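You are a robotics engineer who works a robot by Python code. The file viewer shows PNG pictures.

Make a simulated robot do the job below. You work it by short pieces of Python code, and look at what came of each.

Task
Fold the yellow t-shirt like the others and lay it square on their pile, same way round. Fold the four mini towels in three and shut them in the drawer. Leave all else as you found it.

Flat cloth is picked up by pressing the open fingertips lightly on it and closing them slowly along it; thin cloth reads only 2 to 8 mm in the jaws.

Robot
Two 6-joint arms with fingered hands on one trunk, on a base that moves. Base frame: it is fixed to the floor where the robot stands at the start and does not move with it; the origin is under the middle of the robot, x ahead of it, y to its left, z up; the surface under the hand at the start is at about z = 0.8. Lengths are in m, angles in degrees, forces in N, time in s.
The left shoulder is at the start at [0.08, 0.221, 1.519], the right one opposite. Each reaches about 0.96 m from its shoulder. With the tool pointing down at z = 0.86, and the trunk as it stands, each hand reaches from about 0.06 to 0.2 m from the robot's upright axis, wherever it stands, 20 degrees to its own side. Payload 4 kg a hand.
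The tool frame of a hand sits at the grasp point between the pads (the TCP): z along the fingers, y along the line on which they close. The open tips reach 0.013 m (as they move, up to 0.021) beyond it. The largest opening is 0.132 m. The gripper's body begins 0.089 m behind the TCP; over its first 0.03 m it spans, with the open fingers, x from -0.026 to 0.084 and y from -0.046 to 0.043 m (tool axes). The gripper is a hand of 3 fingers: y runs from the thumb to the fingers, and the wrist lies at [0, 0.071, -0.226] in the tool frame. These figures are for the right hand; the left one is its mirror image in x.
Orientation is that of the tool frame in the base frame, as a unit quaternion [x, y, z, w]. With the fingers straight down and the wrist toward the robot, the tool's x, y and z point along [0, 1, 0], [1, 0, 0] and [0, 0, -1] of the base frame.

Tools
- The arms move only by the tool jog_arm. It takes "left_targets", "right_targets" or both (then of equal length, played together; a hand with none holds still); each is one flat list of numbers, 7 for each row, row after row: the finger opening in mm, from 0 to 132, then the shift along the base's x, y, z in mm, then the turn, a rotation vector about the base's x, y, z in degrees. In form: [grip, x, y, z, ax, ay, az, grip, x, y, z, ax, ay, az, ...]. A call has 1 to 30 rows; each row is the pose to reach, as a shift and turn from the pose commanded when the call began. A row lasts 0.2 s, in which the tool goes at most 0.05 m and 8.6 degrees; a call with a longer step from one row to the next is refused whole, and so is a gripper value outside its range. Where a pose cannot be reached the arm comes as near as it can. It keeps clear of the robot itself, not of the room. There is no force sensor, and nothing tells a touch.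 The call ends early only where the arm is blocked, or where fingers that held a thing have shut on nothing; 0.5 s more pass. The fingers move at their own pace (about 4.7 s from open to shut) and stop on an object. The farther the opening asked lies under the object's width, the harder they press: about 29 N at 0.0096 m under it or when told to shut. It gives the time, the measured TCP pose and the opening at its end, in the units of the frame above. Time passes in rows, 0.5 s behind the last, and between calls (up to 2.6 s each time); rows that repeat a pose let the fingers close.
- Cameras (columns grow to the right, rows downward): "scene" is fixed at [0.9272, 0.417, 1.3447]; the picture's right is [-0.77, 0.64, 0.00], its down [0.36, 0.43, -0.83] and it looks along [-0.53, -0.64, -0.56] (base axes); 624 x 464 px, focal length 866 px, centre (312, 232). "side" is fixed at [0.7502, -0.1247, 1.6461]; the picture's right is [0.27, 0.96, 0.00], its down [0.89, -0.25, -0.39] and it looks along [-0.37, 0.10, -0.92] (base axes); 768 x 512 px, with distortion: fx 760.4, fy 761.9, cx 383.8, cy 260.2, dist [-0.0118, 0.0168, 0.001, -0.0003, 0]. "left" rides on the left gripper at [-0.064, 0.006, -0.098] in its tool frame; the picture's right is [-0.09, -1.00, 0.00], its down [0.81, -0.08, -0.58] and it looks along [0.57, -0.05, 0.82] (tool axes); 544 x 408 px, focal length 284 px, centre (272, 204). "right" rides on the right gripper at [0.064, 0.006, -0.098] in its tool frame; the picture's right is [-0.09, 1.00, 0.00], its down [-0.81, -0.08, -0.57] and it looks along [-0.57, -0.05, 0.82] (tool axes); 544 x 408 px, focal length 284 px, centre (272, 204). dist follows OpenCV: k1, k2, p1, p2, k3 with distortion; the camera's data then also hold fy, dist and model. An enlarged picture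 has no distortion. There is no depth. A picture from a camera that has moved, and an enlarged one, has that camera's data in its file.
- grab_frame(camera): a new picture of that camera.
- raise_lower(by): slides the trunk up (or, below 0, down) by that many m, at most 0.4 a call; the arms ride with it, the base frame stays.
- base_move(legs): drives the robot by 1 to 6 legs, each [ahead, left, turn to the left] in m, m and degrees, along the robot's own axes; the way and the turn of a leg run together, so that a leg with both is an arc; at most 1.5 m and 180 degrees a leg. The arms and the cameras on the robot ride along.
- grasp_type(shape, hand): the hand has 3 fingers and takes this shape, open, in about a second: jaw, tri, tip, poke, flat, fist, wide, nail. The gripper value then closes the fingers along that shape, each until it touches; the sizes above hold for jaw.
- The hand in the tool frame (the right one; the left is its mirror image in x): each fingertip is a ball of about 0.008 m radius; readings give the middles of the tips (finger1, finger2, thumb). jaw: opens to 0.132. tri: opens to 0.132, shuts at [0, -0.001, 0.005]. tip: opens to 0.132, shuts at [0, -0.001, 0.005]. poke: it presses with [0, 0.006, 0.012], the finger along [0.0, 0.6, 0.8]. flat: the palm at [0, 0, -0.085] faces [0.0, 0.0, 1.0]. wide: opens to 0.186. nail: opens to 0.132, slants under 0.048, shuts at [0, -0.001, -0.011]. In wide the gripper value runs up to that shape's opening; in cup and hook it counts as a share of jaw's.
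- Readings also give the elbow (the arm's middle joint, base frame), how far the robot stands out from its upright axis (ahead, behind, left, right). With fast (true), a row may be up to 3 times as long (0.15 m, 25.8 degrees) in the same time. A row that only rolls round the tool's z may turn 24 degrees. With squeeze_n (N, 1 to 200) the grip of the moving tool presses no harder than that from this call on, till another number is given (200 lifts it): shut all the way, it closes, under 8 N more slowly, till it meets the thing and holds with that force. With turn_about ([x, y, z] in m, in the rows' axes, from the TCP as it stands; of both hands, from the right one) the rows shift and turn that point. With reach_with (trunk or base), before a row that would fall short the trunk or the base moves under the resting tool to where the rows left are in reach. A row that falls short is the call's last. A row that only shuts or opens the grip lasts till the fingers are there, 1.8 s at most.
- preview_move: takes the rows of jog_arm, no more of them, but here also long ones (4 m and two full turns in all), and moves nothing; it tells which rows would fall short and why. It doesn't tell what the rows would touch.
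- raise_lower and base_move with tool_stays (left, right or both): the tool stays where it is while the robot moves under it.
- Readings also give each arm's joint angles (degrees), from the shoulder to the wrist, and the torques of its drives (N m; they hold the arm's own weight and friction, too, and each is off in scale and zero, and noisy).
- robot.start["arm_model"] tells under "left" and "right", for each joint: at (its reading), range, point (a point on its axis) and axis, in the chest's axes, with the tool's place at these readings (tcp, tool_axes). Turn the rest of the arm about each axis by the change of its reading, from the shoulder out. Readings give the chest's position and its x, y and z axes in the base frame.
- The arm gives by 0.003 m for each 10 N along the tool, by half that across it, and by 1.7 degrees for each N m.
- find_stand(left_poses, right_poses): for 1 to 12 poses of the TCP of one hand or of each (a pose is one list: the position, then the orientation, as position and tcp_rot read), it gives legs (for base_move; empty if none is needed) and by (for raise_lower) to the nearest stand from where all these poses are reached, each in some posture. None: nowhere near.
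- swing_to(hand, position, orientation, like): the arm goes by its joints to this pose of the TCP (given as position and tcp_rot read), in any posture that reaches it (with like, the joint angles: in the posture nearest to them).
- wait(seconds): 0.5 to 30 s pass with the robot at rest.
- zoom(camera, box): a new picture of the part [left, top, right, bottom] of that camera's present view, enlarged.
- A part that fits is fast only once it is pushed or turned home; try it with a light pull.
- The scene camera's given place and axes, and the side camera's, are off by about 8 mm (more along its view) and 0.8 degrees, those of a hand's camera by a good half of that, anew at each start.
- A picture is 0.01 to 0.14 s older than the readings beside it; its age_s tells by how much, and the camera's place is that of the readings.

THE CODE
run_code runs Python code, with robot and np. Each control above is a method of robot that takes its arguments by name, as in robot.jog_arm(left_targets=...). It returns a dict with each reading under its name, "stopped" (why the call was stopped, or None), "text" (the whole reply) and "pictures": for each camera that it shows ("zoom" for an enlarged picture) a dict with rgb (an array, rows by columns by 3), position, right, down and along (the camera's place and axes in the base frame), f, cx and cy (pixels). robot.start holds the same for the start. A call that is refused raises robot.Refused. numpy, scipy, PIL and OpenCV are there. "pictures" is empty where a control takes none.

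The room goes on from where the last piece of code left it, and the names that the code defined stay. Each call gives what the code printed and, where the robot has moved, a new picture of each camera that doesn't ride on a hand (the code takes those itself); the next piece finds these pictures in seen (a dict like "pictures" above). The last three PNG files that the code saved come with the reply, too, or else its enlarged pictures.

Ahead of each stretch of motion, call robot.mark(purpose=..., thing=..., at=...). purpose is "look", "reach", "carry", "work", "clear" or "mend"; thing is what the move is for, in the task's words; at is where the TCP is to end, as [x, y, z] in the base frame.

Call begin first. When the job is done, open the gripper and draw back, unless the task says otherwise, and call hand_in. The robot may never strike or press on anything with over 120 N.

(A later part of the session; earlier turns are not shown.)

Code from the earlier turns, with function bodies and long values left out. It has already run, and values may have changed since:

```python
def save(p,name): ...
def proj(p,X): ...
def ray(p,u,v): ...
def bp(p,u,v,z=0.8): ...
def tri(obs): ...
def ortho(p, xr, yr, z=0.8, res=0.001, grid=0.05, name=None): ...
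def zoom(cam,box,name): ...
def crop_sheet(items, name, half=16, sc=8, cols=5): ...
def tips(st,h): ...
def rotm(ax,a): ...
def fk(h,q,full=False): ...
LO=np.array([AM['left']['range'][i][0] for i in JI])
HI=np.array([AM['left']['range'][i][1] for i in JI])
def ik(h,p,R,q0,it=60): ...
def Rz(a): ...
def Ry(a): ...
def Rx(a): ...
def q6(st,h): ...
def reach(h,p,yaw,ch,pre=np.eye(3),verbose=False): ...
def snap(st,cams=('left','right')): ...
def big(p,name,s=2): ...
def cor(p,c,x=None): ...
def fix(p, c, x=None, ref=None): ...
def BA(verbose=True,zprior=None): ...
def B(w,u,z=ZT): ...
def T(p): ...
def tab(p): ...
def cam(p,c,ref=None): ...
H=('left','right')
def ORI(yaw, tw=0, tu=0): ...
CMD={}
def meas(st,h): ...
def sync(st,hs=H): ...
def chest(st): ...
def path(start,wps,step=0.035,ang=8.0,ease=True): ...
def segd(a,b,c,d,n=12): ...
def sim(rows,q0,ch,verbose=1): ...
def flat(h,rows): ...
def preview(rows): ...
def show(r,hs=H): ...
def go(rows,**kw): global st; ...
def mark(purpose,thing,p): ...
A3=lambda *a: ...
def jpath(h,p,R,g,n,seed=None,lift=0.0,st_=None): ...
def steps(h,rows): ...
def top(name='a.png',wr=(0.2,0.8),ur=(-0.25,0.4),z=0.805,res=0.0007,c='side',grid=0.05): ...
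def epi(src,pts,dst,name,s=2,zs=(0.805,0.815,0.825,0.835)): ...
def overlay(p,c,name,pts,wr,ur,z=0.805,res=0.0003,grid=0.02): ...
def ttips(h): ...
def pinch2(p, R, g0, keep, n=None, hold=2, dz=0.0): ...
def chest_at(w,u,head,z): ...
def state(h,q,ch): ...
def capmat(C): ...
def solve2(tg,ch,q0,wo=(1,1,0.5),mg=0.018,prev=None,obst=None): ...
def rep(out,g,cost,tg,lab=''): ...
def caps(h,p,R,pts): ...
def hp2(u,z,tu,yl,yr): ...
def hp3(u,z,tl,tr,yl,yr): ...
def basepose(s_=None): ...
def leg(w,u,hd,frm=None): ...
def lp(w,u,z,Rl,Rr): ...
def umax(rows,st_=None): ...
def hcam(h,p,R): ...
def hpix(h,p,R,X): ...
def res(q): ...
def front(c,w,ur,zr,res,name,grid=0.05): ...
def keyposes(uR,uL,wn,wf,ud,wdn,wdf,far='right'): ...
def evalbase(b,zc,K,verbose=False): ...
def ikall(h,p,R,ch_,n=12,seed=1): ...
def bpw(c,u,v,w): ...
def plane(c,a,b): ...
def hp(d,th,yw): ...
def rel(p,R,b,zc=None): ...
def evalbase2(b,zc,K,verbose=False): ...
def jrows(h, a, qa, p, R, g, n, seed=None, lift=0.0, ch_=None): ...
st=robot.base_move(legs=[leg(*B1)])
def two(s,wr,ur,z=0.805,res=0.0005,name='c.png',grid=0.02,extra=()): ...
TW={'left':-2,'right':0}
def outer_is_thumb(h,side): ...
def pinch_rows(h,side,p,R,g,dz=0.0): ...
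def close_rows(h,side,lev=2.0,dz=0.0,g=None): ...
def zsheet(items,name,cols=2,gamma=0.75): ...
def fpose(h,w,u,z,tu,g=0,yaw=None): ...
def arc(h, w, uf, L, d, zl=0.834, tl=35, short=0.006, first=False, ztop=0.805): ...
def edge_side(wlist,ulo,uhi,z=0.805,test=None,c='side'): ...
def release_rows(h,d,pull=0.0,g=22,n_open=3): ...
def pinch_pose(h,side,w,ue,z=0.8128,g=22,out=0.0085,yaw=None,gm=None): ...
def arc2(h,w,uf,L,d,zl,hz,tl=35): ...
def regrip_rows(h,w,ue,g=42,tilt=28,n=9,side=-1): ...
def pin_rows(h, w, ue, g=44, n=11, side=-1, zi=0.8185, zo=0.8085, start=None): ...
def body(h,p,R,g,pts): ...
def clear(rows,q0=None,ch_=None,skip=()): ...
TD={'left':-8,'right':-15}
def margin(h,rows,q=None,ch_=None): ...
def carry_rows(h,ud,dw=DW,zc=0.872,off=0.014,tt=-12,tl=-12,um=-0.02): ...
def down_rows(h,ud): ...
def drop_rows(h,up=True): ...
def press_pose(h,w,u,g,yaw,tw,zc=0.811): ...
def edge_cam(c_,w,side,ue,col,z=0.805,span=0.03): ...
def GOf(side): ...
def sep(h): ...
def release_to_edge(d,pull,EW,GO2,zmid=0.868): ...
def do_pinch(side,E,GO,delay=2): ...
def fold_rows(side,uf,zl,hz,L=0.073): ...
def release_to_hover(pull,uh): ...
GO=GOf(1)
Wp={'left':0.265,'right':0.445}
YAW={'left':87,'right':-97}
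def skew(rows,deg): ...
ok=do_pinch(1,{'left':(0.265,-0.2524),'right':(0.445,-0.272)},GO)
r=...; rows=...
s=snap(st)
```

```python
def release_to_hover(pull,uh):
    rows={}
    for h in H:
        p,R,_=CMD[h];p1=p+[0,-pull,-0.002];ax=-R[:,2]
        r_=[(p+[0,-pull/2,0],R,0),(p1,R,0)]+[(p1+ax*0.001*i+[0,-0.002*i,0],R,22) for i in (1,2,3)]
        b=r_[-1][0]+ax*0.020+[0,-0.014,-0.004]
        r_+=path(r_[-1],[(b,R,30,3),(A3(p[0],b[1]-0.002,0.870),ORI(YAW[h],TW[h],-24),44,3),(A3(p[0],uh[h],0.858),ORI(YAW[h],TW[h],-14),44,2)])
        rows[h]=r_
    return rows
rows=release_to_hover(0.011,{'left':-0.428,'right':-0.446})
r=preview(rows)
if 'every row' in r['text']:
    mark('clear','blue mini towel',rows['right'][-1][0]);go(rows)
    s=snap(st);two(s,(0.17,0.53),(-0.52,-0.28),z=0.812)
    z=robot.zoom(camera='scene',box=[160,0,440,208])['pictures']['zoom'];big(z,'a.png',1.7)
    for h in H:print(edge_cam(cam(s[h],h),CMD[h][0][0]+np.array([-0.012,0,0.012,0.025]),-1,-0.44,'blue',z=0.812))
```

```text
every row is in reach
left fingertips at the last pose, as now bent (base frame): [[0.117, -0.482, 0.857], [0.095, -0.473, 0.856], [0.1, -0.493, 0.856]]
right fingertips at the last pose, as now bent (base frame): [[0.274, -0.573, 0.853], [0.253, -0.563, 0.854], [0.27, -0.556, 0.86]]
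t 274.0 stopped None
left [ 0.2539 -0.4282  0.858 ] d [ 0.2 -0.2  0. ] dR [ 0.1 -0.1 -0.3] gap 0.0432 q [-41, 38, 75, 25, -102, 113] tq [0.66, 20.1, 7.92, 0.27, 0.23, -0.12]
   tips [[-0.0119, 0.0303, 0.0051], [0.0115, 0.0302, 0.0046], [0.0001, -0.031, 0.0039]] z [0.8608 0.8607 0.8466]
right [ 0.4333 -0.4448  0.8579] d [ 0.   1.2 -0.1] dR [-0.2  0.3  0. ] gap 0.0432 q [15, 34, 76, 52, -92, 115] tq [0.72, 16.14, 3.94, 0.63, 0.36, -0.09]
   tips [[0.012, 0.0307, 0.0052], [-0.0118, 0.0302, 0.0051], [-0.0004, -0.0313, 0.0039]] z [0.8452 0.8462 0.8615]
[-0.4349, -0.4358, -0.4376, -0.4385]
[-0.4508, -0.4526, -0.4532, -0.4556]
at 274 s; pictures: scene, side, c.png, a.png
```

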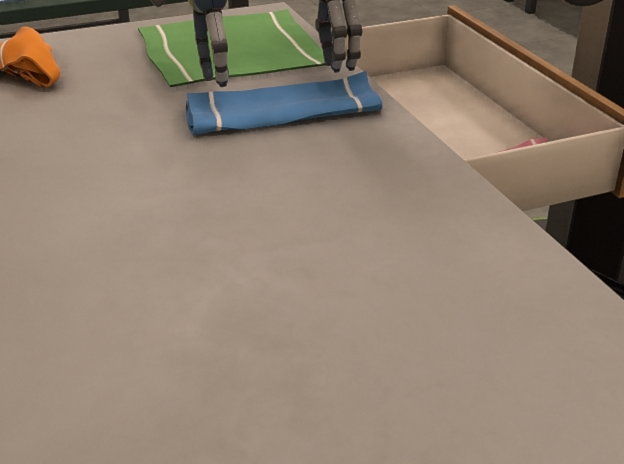

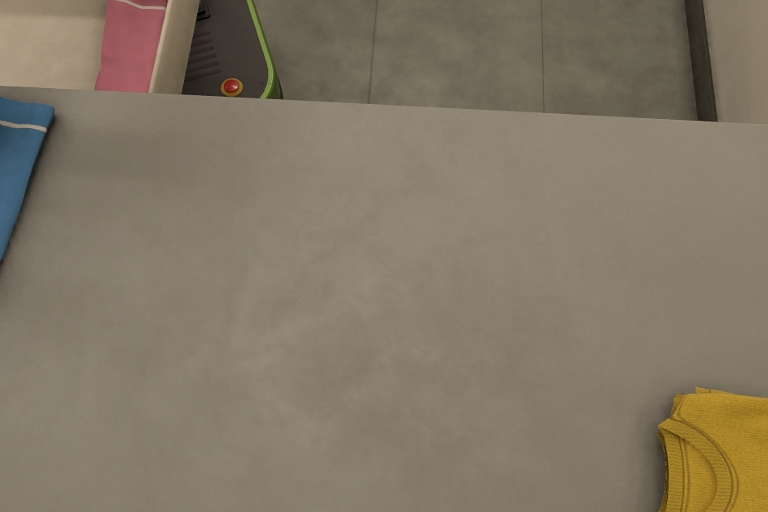

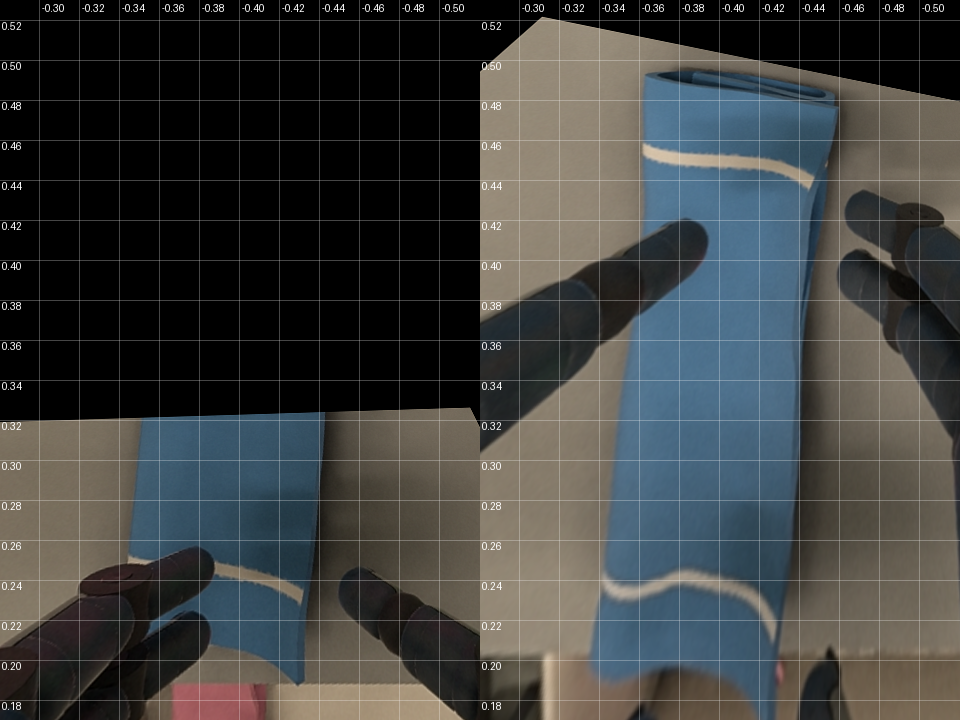

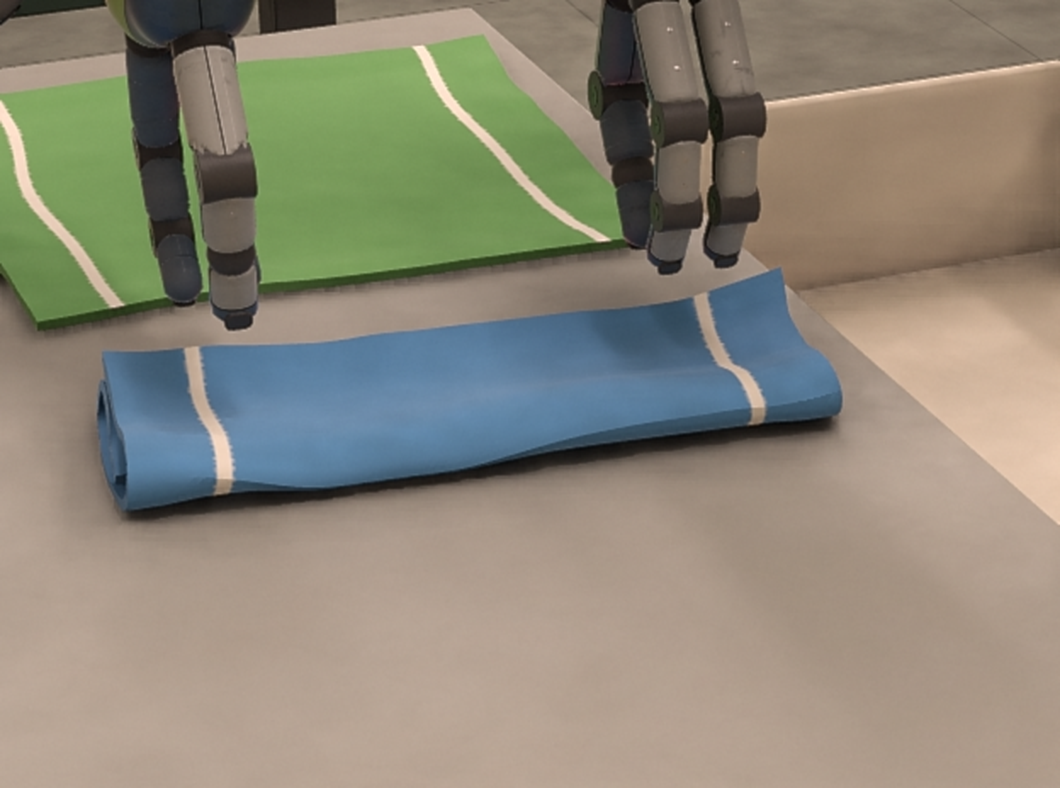

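```python
sync(st)
rows={'left':pin_rows('left',0.258,-0.437),'right':pin_rows('right',0.437,-0.4535)}
r=preview(rows)
def carry_all(h,ud,wd,zc=0.872,tt=-8,tl=-6):
    p,R,_=CMD[h];w=p[0];y0=YAW[h];y1={'left':92,'right':-92}[h];o=lambda tw,tu,f=1:ORI(y0+(y1-y0)*f,tw,tu)
    if h=='right':tt,tl=-15,-14
    um=ud+0.022
    up=path(CMD[h],[(p+[0,0.008,0.028],o(TW[h]-2,-18,0),0,3),(A3(w-0.05,p[1]+0.3*(um-p[1])+0.008,zc),o(-9,tl,0.3),0,3),(A3(wd+0.07,um,zc-0.004),o(tt,tl),0,7),(A3(wd,um,0.832),o(tt+1,tl-2),0,4)])
    dn=path(up[-1],[(A3(wd,ud+0.027,0.77),o(TD[h],-20),0,3),(A3(wd,ud+0.030,0.724),o(TD[h],-25),0,3),(A3(wd,ud+0.018,0.698),o(TD[h],-28),0,3),(A3(wd,ud,0.683),o(TD[h],-30),0,3)])
    return up,dn
if 'every row' in r['text']:
    mark('reach','blue mini towel',rows['right'][-1][0]);go(rows);print([sep(h) for h in H])
    s=snap(st);big(s['right'],'b.png',1.5);big(s['left'],'a.png',1.5)
    CR={'left':carry_all('left',-0.437,-0.074),'right':carry_all('right',-0.437,0.106)}
    rows={h:CR[h][0]+CR[h][1] for h in H};r=preview(rows);clear(rows);print([margin(h,rows[h]) for h in H])
```

```text
every row is in reach
left fingertips at the last pose, as now bent (base frame): [[0.138, -0.437, 0.825], [0.116, -0.428, 0.824], [0.106, -0.485, 0.802]]
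right fingertips at the last pose, as now bent (base frame): [[0.279, -0.563, 0.802], [0.257, -0.552, 0.803], [0.293, -0.507, 0.826]]
t 278.3 stopped None
left [ 0.2577 -0.398   0.818 ] d [-0.3  0.1  0.2] dR [-0.  -0.2 -0.1] gap 0.014 q [-41, 37, 69, 17, -100, 110] tq [1.04, 19.06, 6.68, 0.12, -0.04, -0.05]
   tips [[-0.012, 0.0101, 0.0034], [0.0123, 0.0093, 0.003], [0.0003, -0.0086, 0.0007]] z [0.8188 0.8185 0.8141]
right [ 0.4371 -0.4151  0.8188] d [ 0.1 -0.5  1. ] dR [-0.  -0.4  0.1] gap 0.0169 q [15, 32, 68, 60, -85, 107] tq [0.74, 15.82, 3.74, 0.59, 0.33, -0.09]
   tips [[0.012, 0.0107, 0.0032], [-0.0122, 0.0106, 0.0026], [0.0002, -0.0089, -0.0004]] z [0.8114 0.8129 0.8225]
[np.float64(0.0183), np.float64(0.0195)]
right hand would fall short: row 29 (row 29: the arm would meet the robot's body; short by 0.004 m and 0.0 degrees; the last pose is in reach with the trunk moved by 0.05 m; with reach_with the robot looks for a place from which the rows are in reach)
left fingertips at the last pose, as now bent (base frame): [[-0.197, -0.384, 0.687], [-0.219, -0.376, 0.684], [-0.213, -0.397, 0.678]]
right fingertips at the last pose, as now bent (base frame): [[-0.031, -0.462, 0.678], [-0.053, -0.452, 0.673], [-0.038, -0.441, 0.688]]
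left {'table': (0.012, 'tha', 0), 'front': (0.017, 'box', 28), 'fwall': (0.016, 'box', 28), 'floor': (0.014, 'tha', 28)}
right {'table': (0.011, 'f1a', 0), 'floor': (0.011, 'f2a', 28)}
[np.float64(8.7), np.float64(9.5)]
at 278 s; pictures: scene, side, b.png, a.png
```

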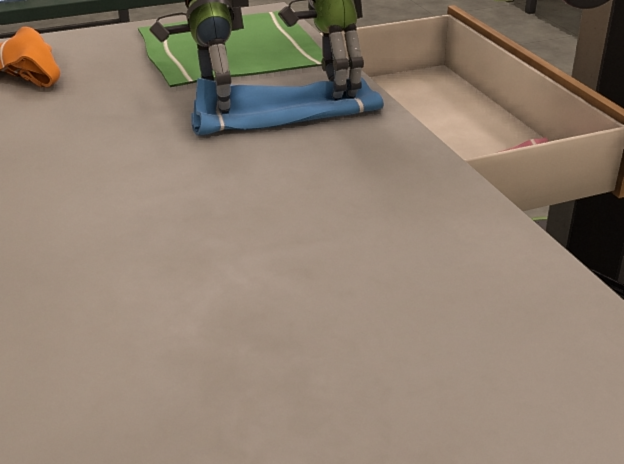

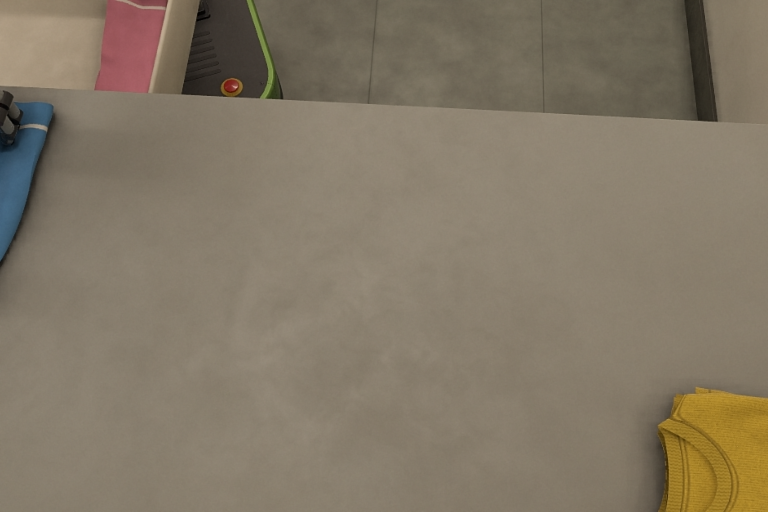

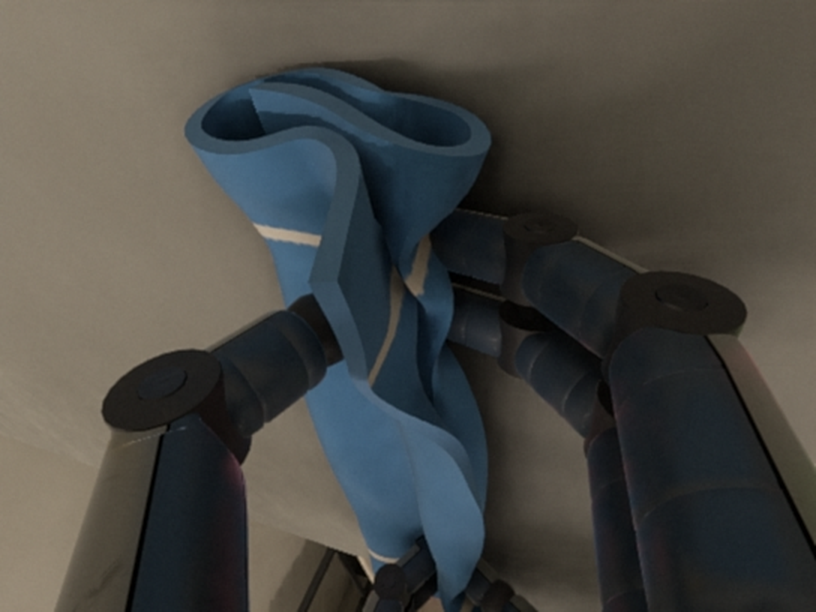

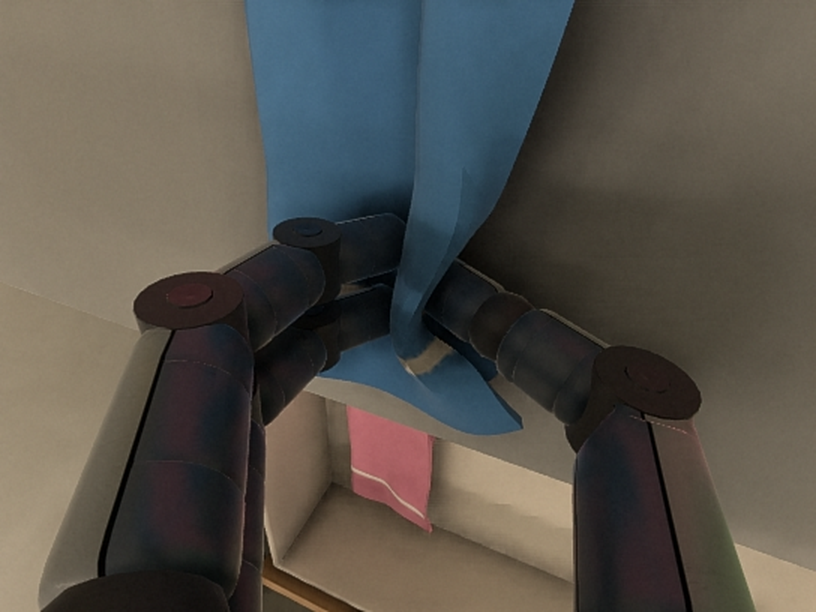

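```python
def elbow_y(h,rows,q=None):
    c,A=chest(st);q=q6(st,h) if q is None else q;o=[]
    for p,R,g in rows:
        q,e,pts=ik(h,A.T@(p-c),A.T@R,q);o.append(round(pts[2][1],3))
    return o
def carry_all(h,ud,wd,zc=0.872,tt=-8,tl=-6,lean=-30):
    p,R,_=CMD[h];w=p[0];y0=YAW[h];y1={'left':92,'right':-92}[h];o=lambda tw,tu,f=1:ORI(y0+(y1-y0)*f,tw,tu)
    if h=='right':tt,tl=-15,-12
    um=ud+0.022
    up=path(CMD[h],[(p+[0,0.008,0.028],o(TW[h]-2,-18,0),0,3),(A3(w-0.05,p[1]+0.3*(um-p[1])+0.008,zc),o(-9,tl,0.3),0,3),(A3(wd+0.07,um,zc-0.004),o(tt,tl),0,7),(A3(wd,um,0.832),o(tt+1,tl-2),0,4)])
    dn=path(up[-1],[(A3(wd,ud+0.027,0.77),o(TD[h],lean*0.7),0,3),(A3(wd,ud+0.030,0.724),o(TD[h],lean*0.85),0,3),(A3(wd,ud+0.018,0.698),o(TD[h],lean*0.95),0,3),(A3(wd,ud,0.683),o(TD[h],lean),0,3)])
    return up,dn
def drop_rows(h,start,lean=-30,end=-10):
    p,R,_=start;y1={'left':92,'right':-92}[h];o=lambda tu:ORI(y1,TD[h],tu)
    r_=[(p+[0,-0.004*i,0.0008*i],o(lean+(end-lean)*0.06*i),32) for i in (1,2,3,4)]
    r_+=path(r_[-1],[(p+[0,-0.040,0.016],o(lean*0.4+end*0.6),34,3),(p+[0,-0.052,0.06],o(end),36,3),(p+[0.01,-0.05,0.135],o(end),36,3)])
    return r_
print(elbow_y('right',CR['right'][1])[-4:])
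CR={'left':carry_all('left',-0.437,-0.074),'right':carry_all('right',-0.437,0.106,lean=-22)}
DRP={'left':drop_rows('left',CR['left'][1][-1]),'right':drop_rows('right',CR['right'][1][-1],-22,-6)}
print(elbow_y('right',CR['right'][1]+DRP['right'])[8:])
rows={h:CR[h][0][3::2]+CR[h][1][::2]+[CR[h][1][-1]]+DRP[h] for h in H};r=preview(rows);clear(rows)
mark('carry','blue mini towel',CR['right'][1][-1][0]);go({h:CR[h][0][:5] for h in H});print([sep(h) for h in H])
s=snap(st);big(s['right'],'b.png',1.5);big(s['left'],'a.png',1.5)
z=robot.zoom(camera='scene',box=[160,0,440,208])['pictures']['zoom'];big(z,'c.png',1.7)
```

```text
[np.float64(-0.2), np.float64(-0.195), np.float64(-0.19), np.float64(-0.185)]
[np.float64(-0.213), np.float64(-0.209), np.float64(-0.205), np.float64(-0.199), np.float64(-0.199), np.float64(-0.198), np.float64(-0.197), np.float64(-0.197), np.float64(-0.194), np.float64(-0.193), np.float64(-0.193), np.float64(-0.195), np.float64(-0.197), np.float64(-0.201), np.float64(-0.202), np.float64(-0.203), np.float64(-0.205)]
every row is in reach
left fingertips at the last pose, as now bent (base frame): [[-0.203, -0.434, 0.818], [-0.226, -0.427, 0.815], [-0.22, -0.449, 0.815]]
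right fingertips at the last pose, as now bent (base frame): [[-0.039, -0.514, 0.817], [-0.061, -0.505, 0.811], [-0.044, -0.491, 0.82]]
left {'front': (0.017, 'box', 13), 'fwall': (0.016, 'box', 13), 'floor': (0.007, 'tha', 14)}
right {'table': (0.015, 'cam', 18), 'floor': (0.007, 'f2a', 14)}
t 279.9 stopped None
left [ 0.2301 -0.3927  0.8666] d [-0.   0.2 -0.6] dR [ 0.2 -0.   0.2] gap 0.0137 q [-37, 29, 91, 28, -104, 112] tq [0.84, 18.32, 7.57, 0.41, 0.34, -0.1]
   tips [[-0.0112, 0.0085, 0.0029], [0.0118, 0.0094, 0.0033], [0.0003, -0.0086, 0.0007]] z [0.8667 0.8637 0.8643]
right [ 0.4092 -0.4073  0.8677] d [ 0.  -0.6  0.5] dR [ 0.1 -0.1 -0.2] gap 0.0166 q [11, 27, 88, 50, -88, 116] tq [0.31, 14.78, 4.07, 0.6, 0.47, -0.05]
   tips [[0.0127, 0.0116, 0.0042], [-0.0122, 0.0106, 0.0026], [0.0002, -0.0089, -0.0004]] z [0.8619 0.8614 0.8704]
[np.float64(0.0176), np.float64(0.02)]
at 280 s; pictures: scene, side, b.png, a.png, c.png
```

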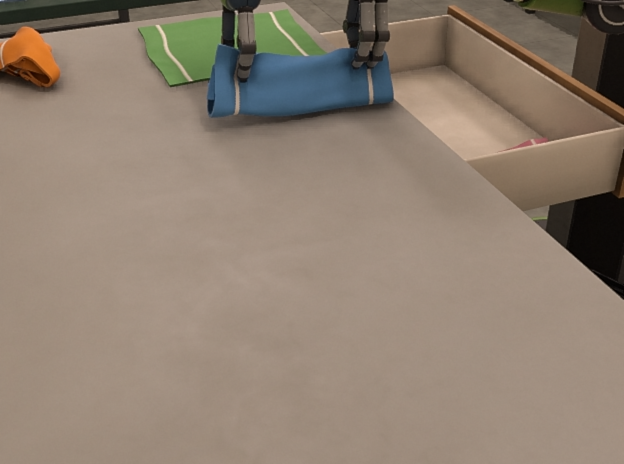

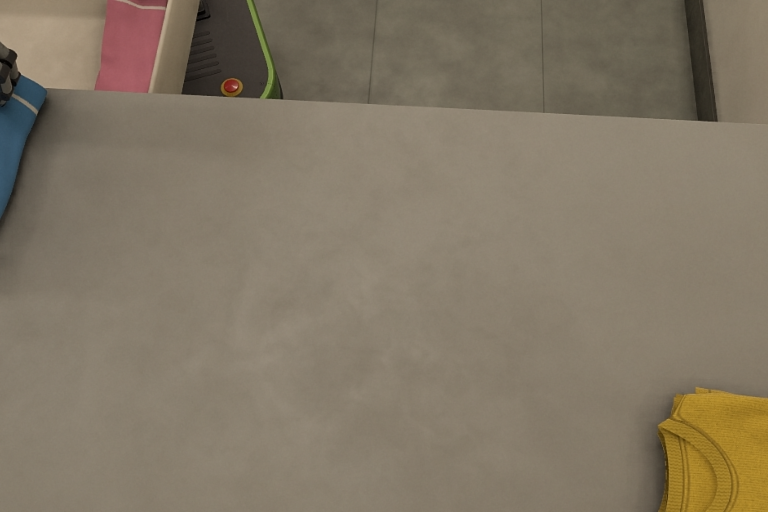

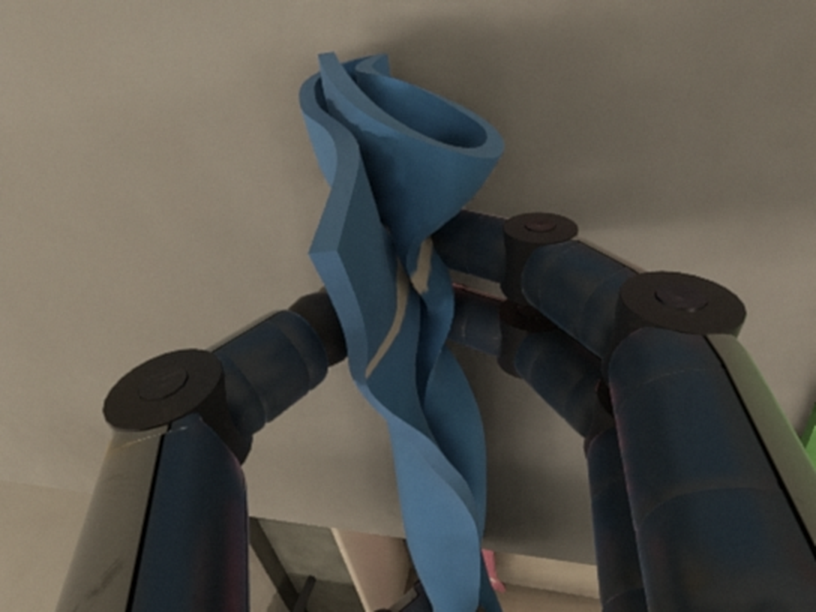

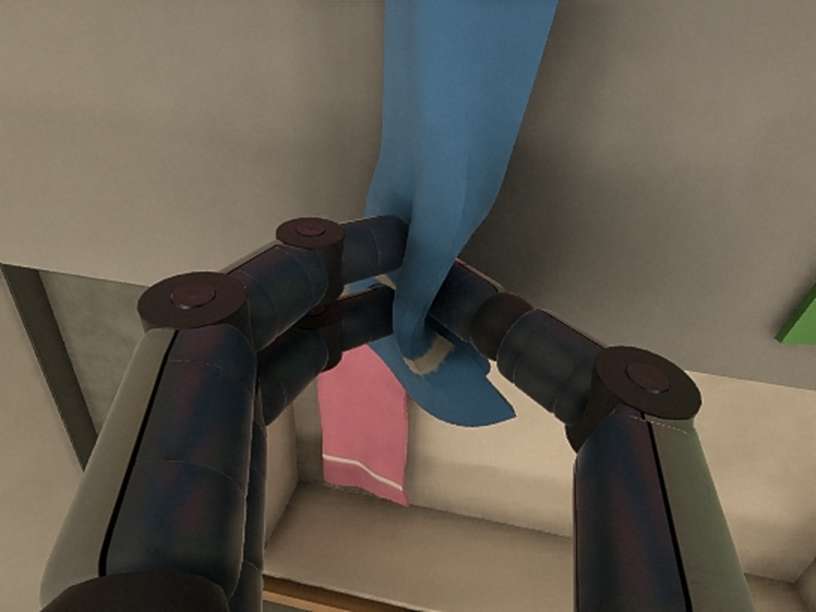

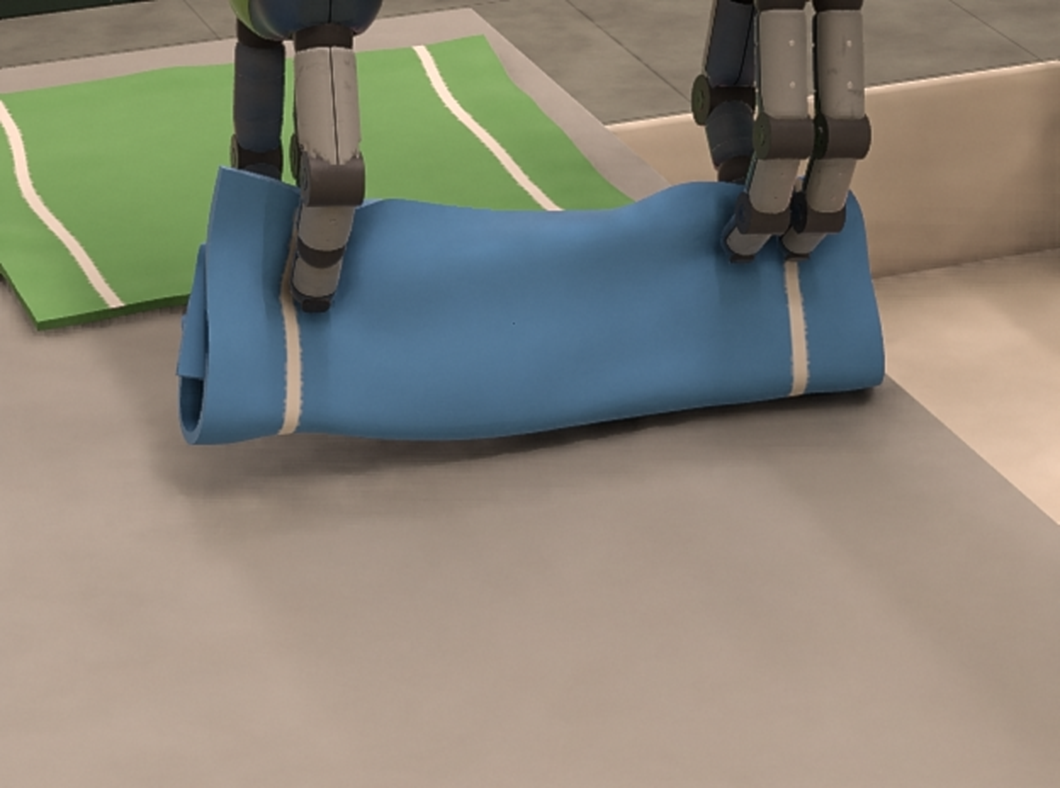

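```python
rows={h:CR[h][0][5:]+CR[h][1] for h in H};r=preview(rows)
if 'every row' in r['text']:
    go(rows);YAW={'left':92,'right':-92};print([sep(h) for h in H])
    s=snap(st);big(s['right'],'b.png',1.5);big(s['left'],'a.png',1.5)
```

```text
every row is in reach
left fingertips at the last pose, as now bent (base frame): [[-0.197, -0.385, 0.687], [-0.22, -0.377, 0.683], [-0.213, -0.397, 0.678]]
right fingertips at the last pose, as now bent (base frame): [[-0.032, -0.463, 0.678], [-0.053, -0.453, 0.674], [-0.038, -0.441, 0.687]]
t 286.2 stopped None
left [-0.0744 -0.4372  0.683 ] d [-0.4 -0.2  0. ] dR [-0.   0.1  0.1] gap 0.013 q [-75, -7, 106, 0, -86, 142] tq [0.45, 7.55, 7.92, 0.03, 0.21, -0.11]
   tips [[-0.0122, 0.0103, 0.0031], [0.0122, 0.0097, 0.0026], [-0.0001, -0.0076, -0.0005]] z [0.6872 0.6838 0.6797]
right [ 0.1063 -0.4381  0.6837] d [ 0.3 -1.1  0.7] dR [-0.1 -0.3 -0.1] gap 0.0158 q [9, -27, 113, 63, -66, 81] tq [0.46, -1.08, 3.96, 0.71, 0.29, -0.16]
   tips [[0.0122, 0.0108, 0.0033], [-0.0122, 0.0106, 0.0026], [0.0002, -0.0089, -0.0004]] z [0.6797 0.6744 0.6875]
[np.float64(0.0176), np.float64(0.0196)]
at 286 s; pictures: scene, side, b.png, a.png
```

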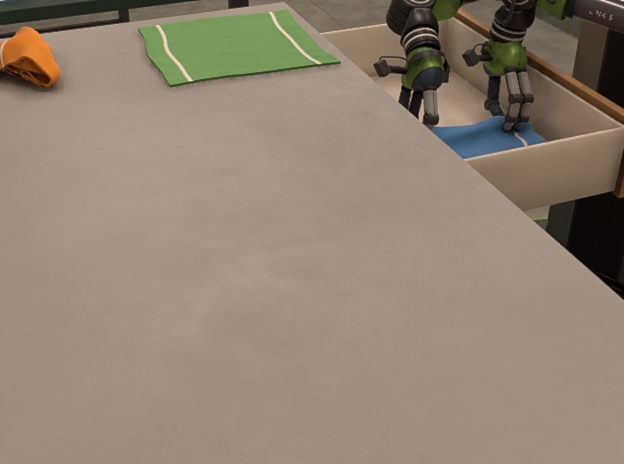

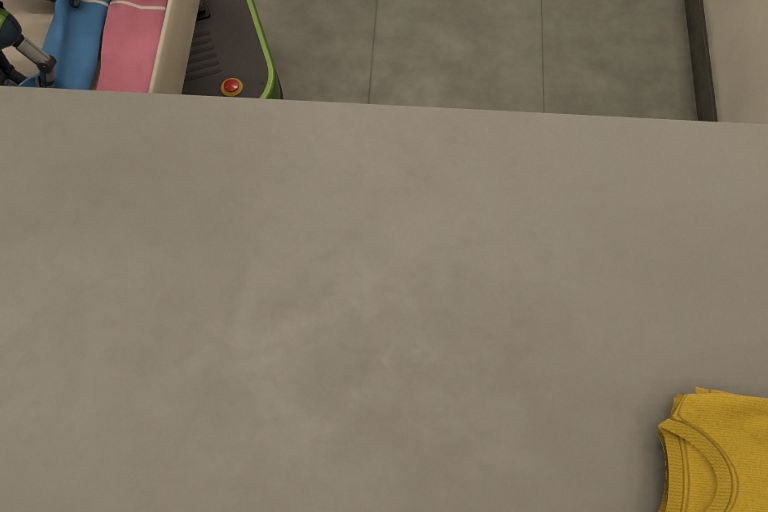

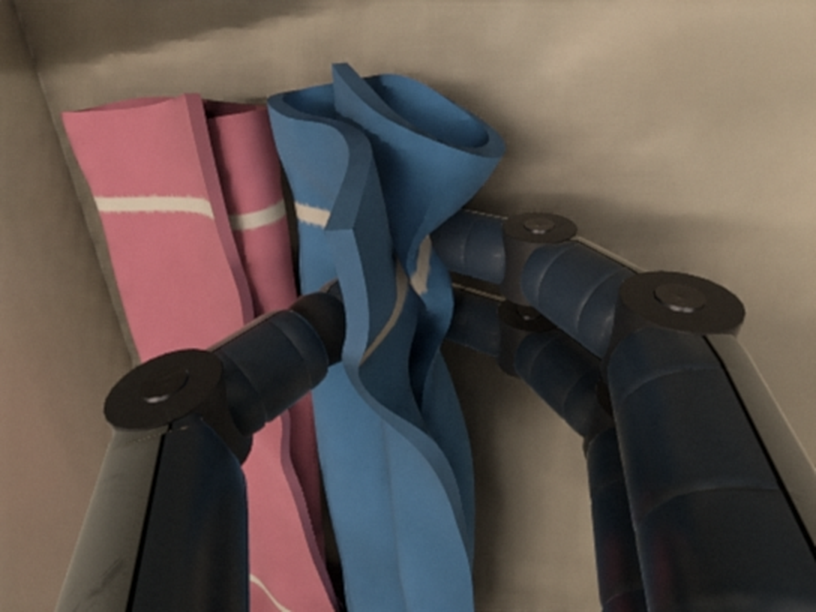

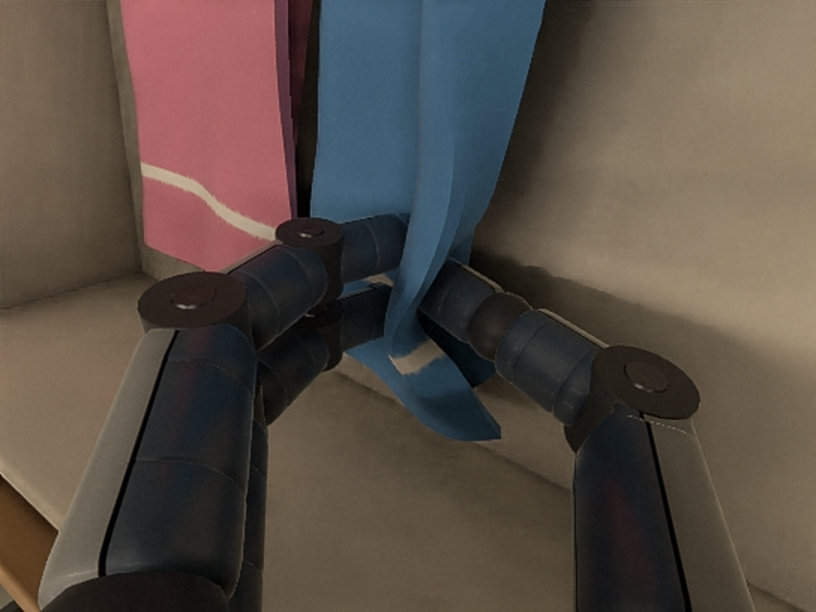

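```python
r=preview(DRP)
if 'every row' in r['text']:
    mark('clear','blue mini towel',DRP['right'][-1][0]);go(DRP)
    s=snap(st);big(s['right'],'b.png',1.5)
    two(s,(-0.17,0.2),(-0.54,-0.26),z=0.668)
```

```text
every row is in reach
left fingertips at the last pose, as now bent (base frame): [[-0.203, -0.434, 0.818], [-0.226, -0.427, 0.815], [-0.22, -0.448, 0.817]]
right fingertips at the last pose, as now bent (base frame): [[-0.039, -0.514, 0.817], [-0.061, -0.505, 0.811], [-0.044, -0.491, 0.82]]
t 289.4 stopped None
left [-0.0636 -0.4869  0.8177] d [ 0.4  0.1 -0.3] dR [ 0.1 -0.2  0. ] gap 0.0364 q [-70, -4, 127, 13, -94, 142] tq [0.59, 8.31, 7.28, 0.04, 0.43, -0.1]
   tips [[-0.0119, 0.0266, 0.0048], [0.0124, 0.0259, 0.0052], [0.0001, -0.0273, 0.0038]] z [0.8193 0.8152 0.8093]
right [ 0.117  -0.4881  0.8183] d [ 1.  -1.1  0.3] dR [ 0.4  0.  -0.1] gap 0.0353 q [9, -24, 139, 41, -87, 108] tq [0.69, -0.44, 3.89, 0.49, 0.44, -0.08]
   tips [[0.0122, 0.0252, 0.0047], [-0.0119, 0.0266, 0.0053], [0.0002, -0.028, 0.0045]] z [0.8139 0.807  0.8174]
at 289 s; pictures: scene, side, b.png, c.png
```

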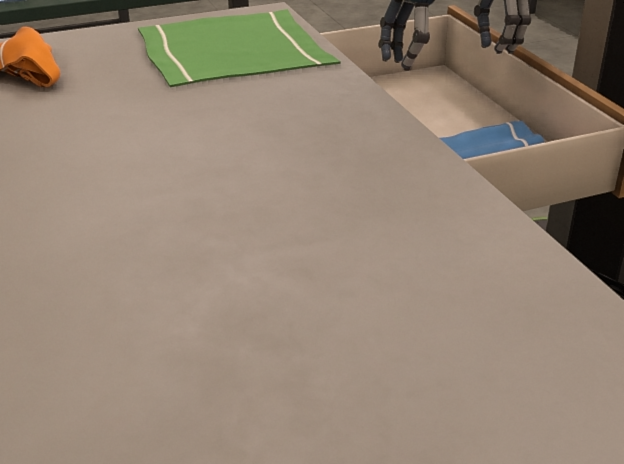

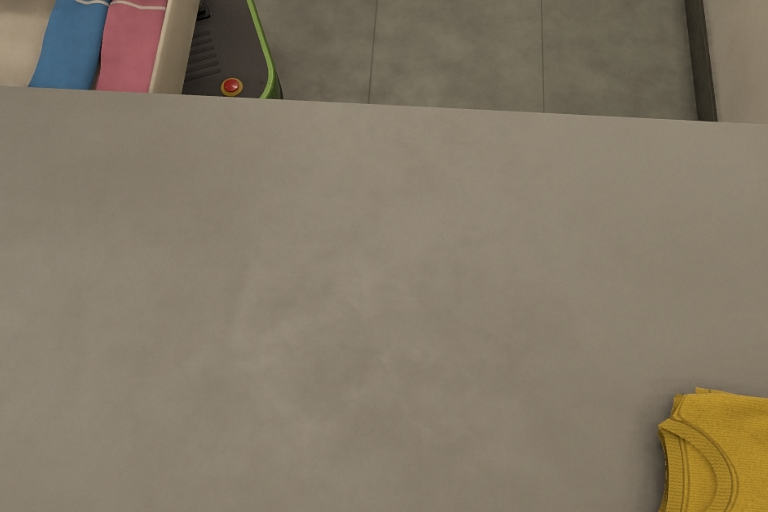

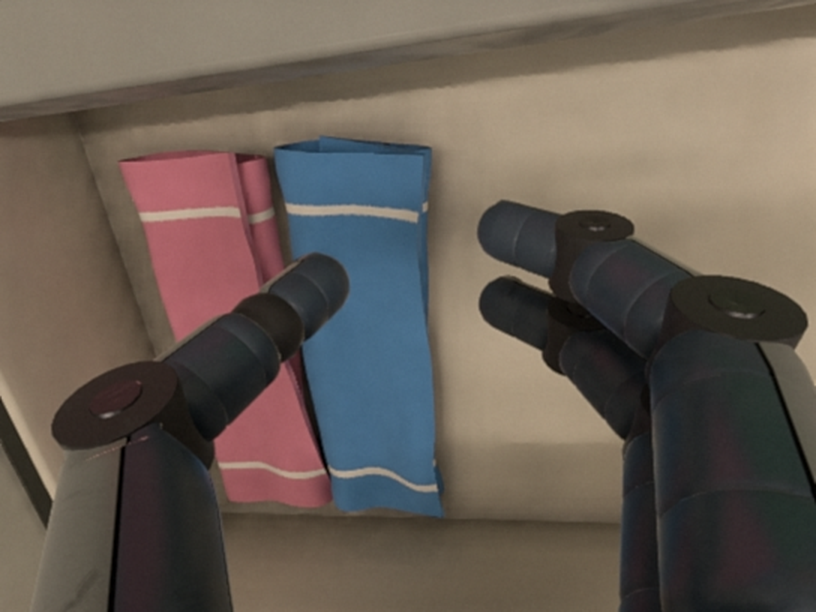

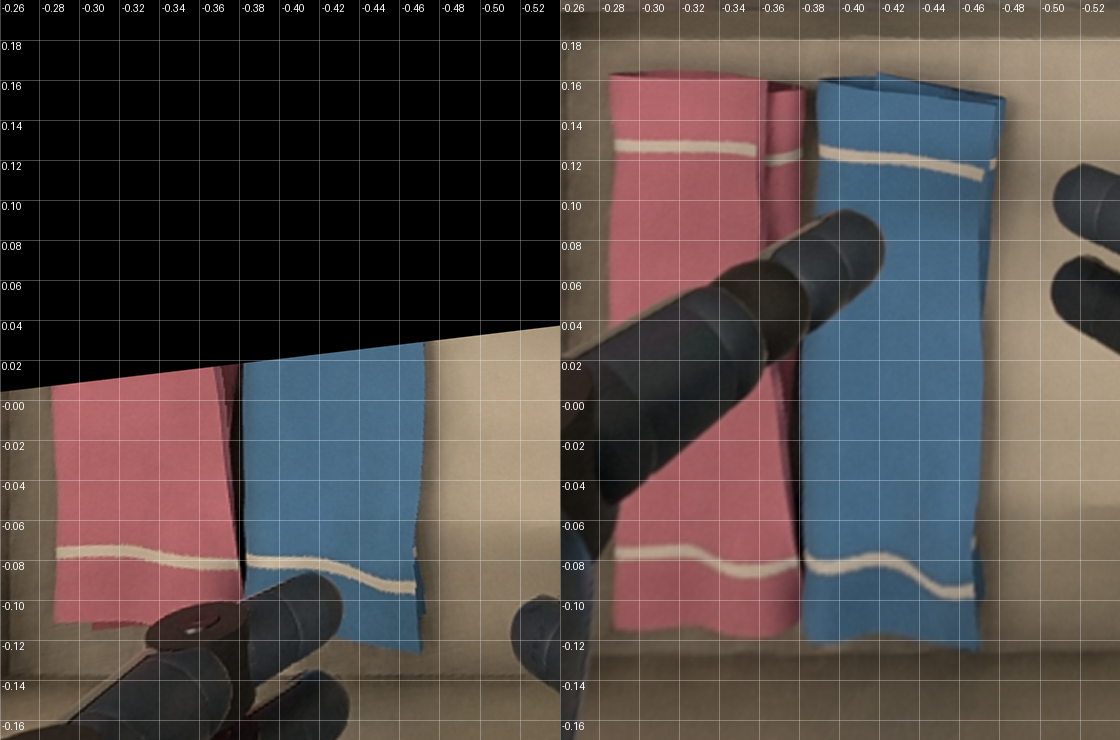

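```python
def full_plan(uR,uL,ud,wn=0.252,wf=0.432):
    W={'left':wn,'right':wf};out={}
    for h in H:
        f=lambda u,z,tu,tw=None,w=None:(A3(W[h] if w is None else w,u,z),ORI(YAW[h],TW[h] if tw is None else tw,tu),0)
        wd=W[h]-0.326;tt,tl=(-8,-6) if h=='left' else (-15,-12)
        out[h]=[f(uR+0.015,0.845,-4),f(uR+0.03,0.813,-4),f(uR+0.085,0.873,20),f(uR+0.15,0.835,35),f(uR+0.18,0.86,35),f(uL-0.015,0.845,4),f(uL-0.015,0.813,4),f(uL-0.085,0.873,-20),f(uL-0.16,0.845,-35),f(uL-0.2,0.865,-35),f(uL-0.14,0.818,-22),f(uL-0.13,0.872,tl-2,-9,W[h]-0.05),f(ud+0.022,0.868,tl,tt,wd+0.07),f(ud+0.022,0.832,tl-2,tt+1,wd),f(ud+0.03,0.724,-25,TD[h],wd),f(ud,0.683,-30 if h=='left' else -24,TD[h],wd),f(ud-0.05,0.74,-10,TD[h],wd)]
    return out
def check_plan(P_,b,zc=1.274):
    ch_=chest_at(*b,zc);c,A=ch_;q={'left':np.array([-43,38,72,31,-91,118.]),'right':np.array([16,35,75,42,-100,109.])};mm={h:(99,0) for h in H};gg=(9,0);ey=(9,0)
    for i in range(len(P_['left'])):
        M={}
        for h in H:
            p,R,g=P_[h][i];q[h],e,pts=ik(h,A.T@(p-c),A.T@R,q[h]);m=min((HI-q[h]).min(),(q[h]-LO).min())-e*1000
            mm[h]=min(mm[h],(round(m,1),i));M[h]=capmat(caps(h,p,R,c+pts@A.T))
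            if pts[2][0]<0.05:ey=min(ey,(round(abs(pts[2][1]),3),i))
        D=np.linalg.norm(M['left'][0][:,None]-M['right'][0][None],axis=-1)-M['left'][1][:,None]-M['right'][1][None];gg=min(gg,(round(D.min(),3),i))
    return {k:(float(v[0]),v[1]) for k,v in dict(mm,gap=gg,elb=ey).items()}
print('ref',check_plan(full_plan(-0.515,-0.25,-0.335),(-0.303,-0.459,21.6)))
for b in [(-0.305,-0.68,21),(-0.305,-0.71,21),(-0.305,-0.74,21),(-0.305,-0.71,15),(-0.305,-0.68,15),(-0.305,-0.74,26)]:
    print(b,check_plan(full_plan(-0.815,-0.545,-0.543),b),check_plan(full_plan(-0.815,-0.545,-0.645),b))
```

```text
ref {'left': (2.5, 12), 'right': (13.8, 2), 'gap': (0.026, 0), 'elb': (0.235, 13)}
(-0.305, -0.68, 21) {'left': (1.3, 12), 'right': (9.1, 2), 'gap': (0.01, 9), 'elb': (0.245, 15)} {'left': (8.4, 13), 'right': (9.1, 2), 'gap': (0.01, 9), 'elb': (0.206, 16)}
(-0.305, -0.71, 21) {'left': (-8.1, 12), 'right': (10.9, 2), 'gap': (0.017, 0), 'elb': (0.241, 14)} {'left': (6.5, 13), 'right': (10.9, 2), 'gap': (0.017, 0), 'elb': (0.224, 16)}
(-0.305, -0.74, 21) {'left': (-24.3, 12), 'right': (13.0, 2), 'gap': (0.023, 0), 'elb': (0.239, 15)} {'left': (4.9, 12), 'right': (13.0, 2), 'gap': (0.023, 0), 'elb': (0.237, 15)}
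(-0.305, -0.71, 15) {'left': (-7.4, 12), 'right': (14.5, 2), 'gap': (0.022, 9), 'elb': (0.23, 12)} {'left': (3.7, 13), 'right': (14.5, 2), 'gap': (0.022, 9), 'elb': (0.236, 15)}
(-0.305, -0.68, 15) {'left': (0.4, 13), 'right': (12.4, 2), 'gap': (0.013, 9), 'elb': (0.233, 12)} {'left': (5.8, 13), 'right': (12.4, 2), 'gap': (0.013, 9), 'elb': (0.225, 16)}
(-0.305, -0.74, 26) {'left': (-23.5, 12), 'right': (10.3, 2), 'gap': (0.017, 0), 'elb': (0.24, 14)} {'left': (4.5, 12), 'right': (10.3, 2), 'gap': (0.017, 0), 'elb': (0.226, 15)}
at 289 s; pictures: none, as the robot has not moved
```

```python
B2=(-0.305,-0.735,20)
mark('reach','green mini towel',A3(0.432,-0.80,0.845))
st=robot.base_move(legs=[leg(*B2)]);print(st['stopped'],basepose());sync(st);show(st)
Wp={'left':0.25,'right':0.43};GO=GOf(-1)
HV={'left':pinch_pose('left',-1,Wp['left'],-0.808,g=GO['left']),'right':pinch_pose('right',-1,Wp['right'],-0.816,g=GO['right'])}
rows={}
for h in H:
    p,R,_=CMD[h];hv=HV[h][0]+[0,0,0.032]
    rows[h]=path(CMD[h],[(p+[0.035,-0.004,0.027],ORI(YAW[h],TD[h],-7),35,3),(hv+[-0.07,0.006,0.014],ORI(YAW[h],-6,-4),GO[h],6),(hv,HV[h][1],GO[h],4)])
print([steps(h,rows[h]) for h in H]);r=preview(rows);clear(rows);sim(rows,{h:q6(st,h) for h in H},chest(st),4)
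if 'every row' in r['text']:
    go(rows)
    s=snap(st);two(s,(0.17,0.53),(-0.88,-0.66))
    for h in H:print(edge_cam(cam(s[h],h),Wp[h]+np.array([-0.012,0,0.012,0.025]),-1,-0.812,'green'))
```

```text
None (np.float64(-0.30502727077611136), np.float64(-0.7265624708742373), 20.0)
t 291.8 stopped None
left [-0.0679 -0.7678  0.8179] d [0. 0. 0.] dR [0. 0. 0.] gap 0.0364 q [-70, -4, 127, 13, -94, 142] tq [0.62, 7.91, 7.65, 0.11, 0.5, -0.16]
   tips [[-0.0119, 0.0266, 0.0048], [0.0124, 0.0259, 0.0052], [0.0001, -0.0273, 0.0038]] z [0.8196 0.8155 0.8095]
right [ 0.1124 -0.7739  0.8183] d [0. 0. 0.] dR [0. 0. 0.] gap 0.0353 q [9, -24, 139, 41, -87, 108] tq [0.54, -0.79, 4.15, 0.5, 0.54, -0.08]
   tips [[0.0122, 0.0252, 0.0047], [-0.0119, 0.0266, 0.0053], [0.0002, -0.028, 0.0045]] z [0.8139 0.8071 0.8173]
[(np.float64(0.043), np.float64(1.2)), (np.float64(0.043), np.float64(1.6))]
every row is in reach
left fingertips at the last pose, as now bent (base frame): [[0.001, -0.807, 0.843], [-0.022, -0.801, 0.842], [-0.026, -0.855, 0.839]]
right fingertips at the last pose, as now bent (base frame): [[0.151, -0.925, 0.839], [0.128, -0.918, 0.839], [0.158, -0.873, 0.842]]
left {'table': (0.03, 'tha', 12)}
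right {'table': (0.031, 'f1a', 12)}
 0 l [-68, -3, 127, 15, -95, 141] e0 dq2 elb[-0.3, -0.51, 0.9] wr[-0.1, -0.73, 1.06] | r [10, -21, 139, 42, -90, 109] e0 dq3 elb[-0.26, -0.93, 0.91] wr[0.06, -0.87, 1.04] | gap 0.025 palm/fore
 4 l [-57, 8, 119, 22, -98, 135] e0 dq5 elb[-0.24, -0.55, 0.91] wr[-0.0, -0.73, 1.08] | r [14, -3, 128, 45, -101, 112] e0 dq7 elb[-0.14, -0.91, 0.9] wr[0.16, -0.88, 1.06] | gap 0.015 palm/fore
 8 l [-47, 27, 92, 29, -94, 125] e0 dq6 elb[-0.13, -0.59, 0.96] wr[0.15, -0.73, 1.09] | r [17, 22, 97, 45, -103, 110] e0 dq7 elb[0.02, -0.9, 0.94] wr[0.33, -0.88, 1.08] | gap 0.013 palm/fore
12 l [-44, 39, 68, 30, -89, 120] e0 dq5 elb[-0.07, -0.6, 1.01] wr[0.24, -0.74, 1.08] | r [17, 36, 72, 43, -101, 106] e0 dq6 elb[0.09, -0.9, 0.99] wr[0.43, -0.88, 1.07] | gap 0.024 palm/fore
t 295.9 stopped None
left [ 0.2502 -0.7909  0.8443] d [ 0.4  0.5 -0.5] dR [-0.2 -0.1 -0. ] gap 0.0338 q [-44, 38, 71, 30, -90, 120] tq [0.67, 20.57, 7.5, 0.44, 0.4, -0.13]
   tips [[-0.0119, 0.0236, 0.0048], [0.012, 0.0245, 0.0052], [0.0002, -0.0262, 0.0038]] z [0.842  0.8407 0.8383]
right [ 0.4304 -0.8019  0.8444] d [ 0.4  1.  -0.4] dR [-0.  -0.1  0.1] gap 0.0281 q [17, 35, 75, 43, -102, 107] tq [0.2, 15.6, 3.81, 0.44, 0.29, -0.01]
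   tips [[0.0121, 0.0218, 0.0061], [-0.0118, 0.021, 0.0052], [0.0009, -0.0233, 0.0044]] z [0.8375 0.8385 0.8408]
[-0.8075, -0.8081, -0.8093, -0.8111]
[-0.8174, -0.8171, None, -0.8174]
at 296 s; pictures: scene, side, c.png
```

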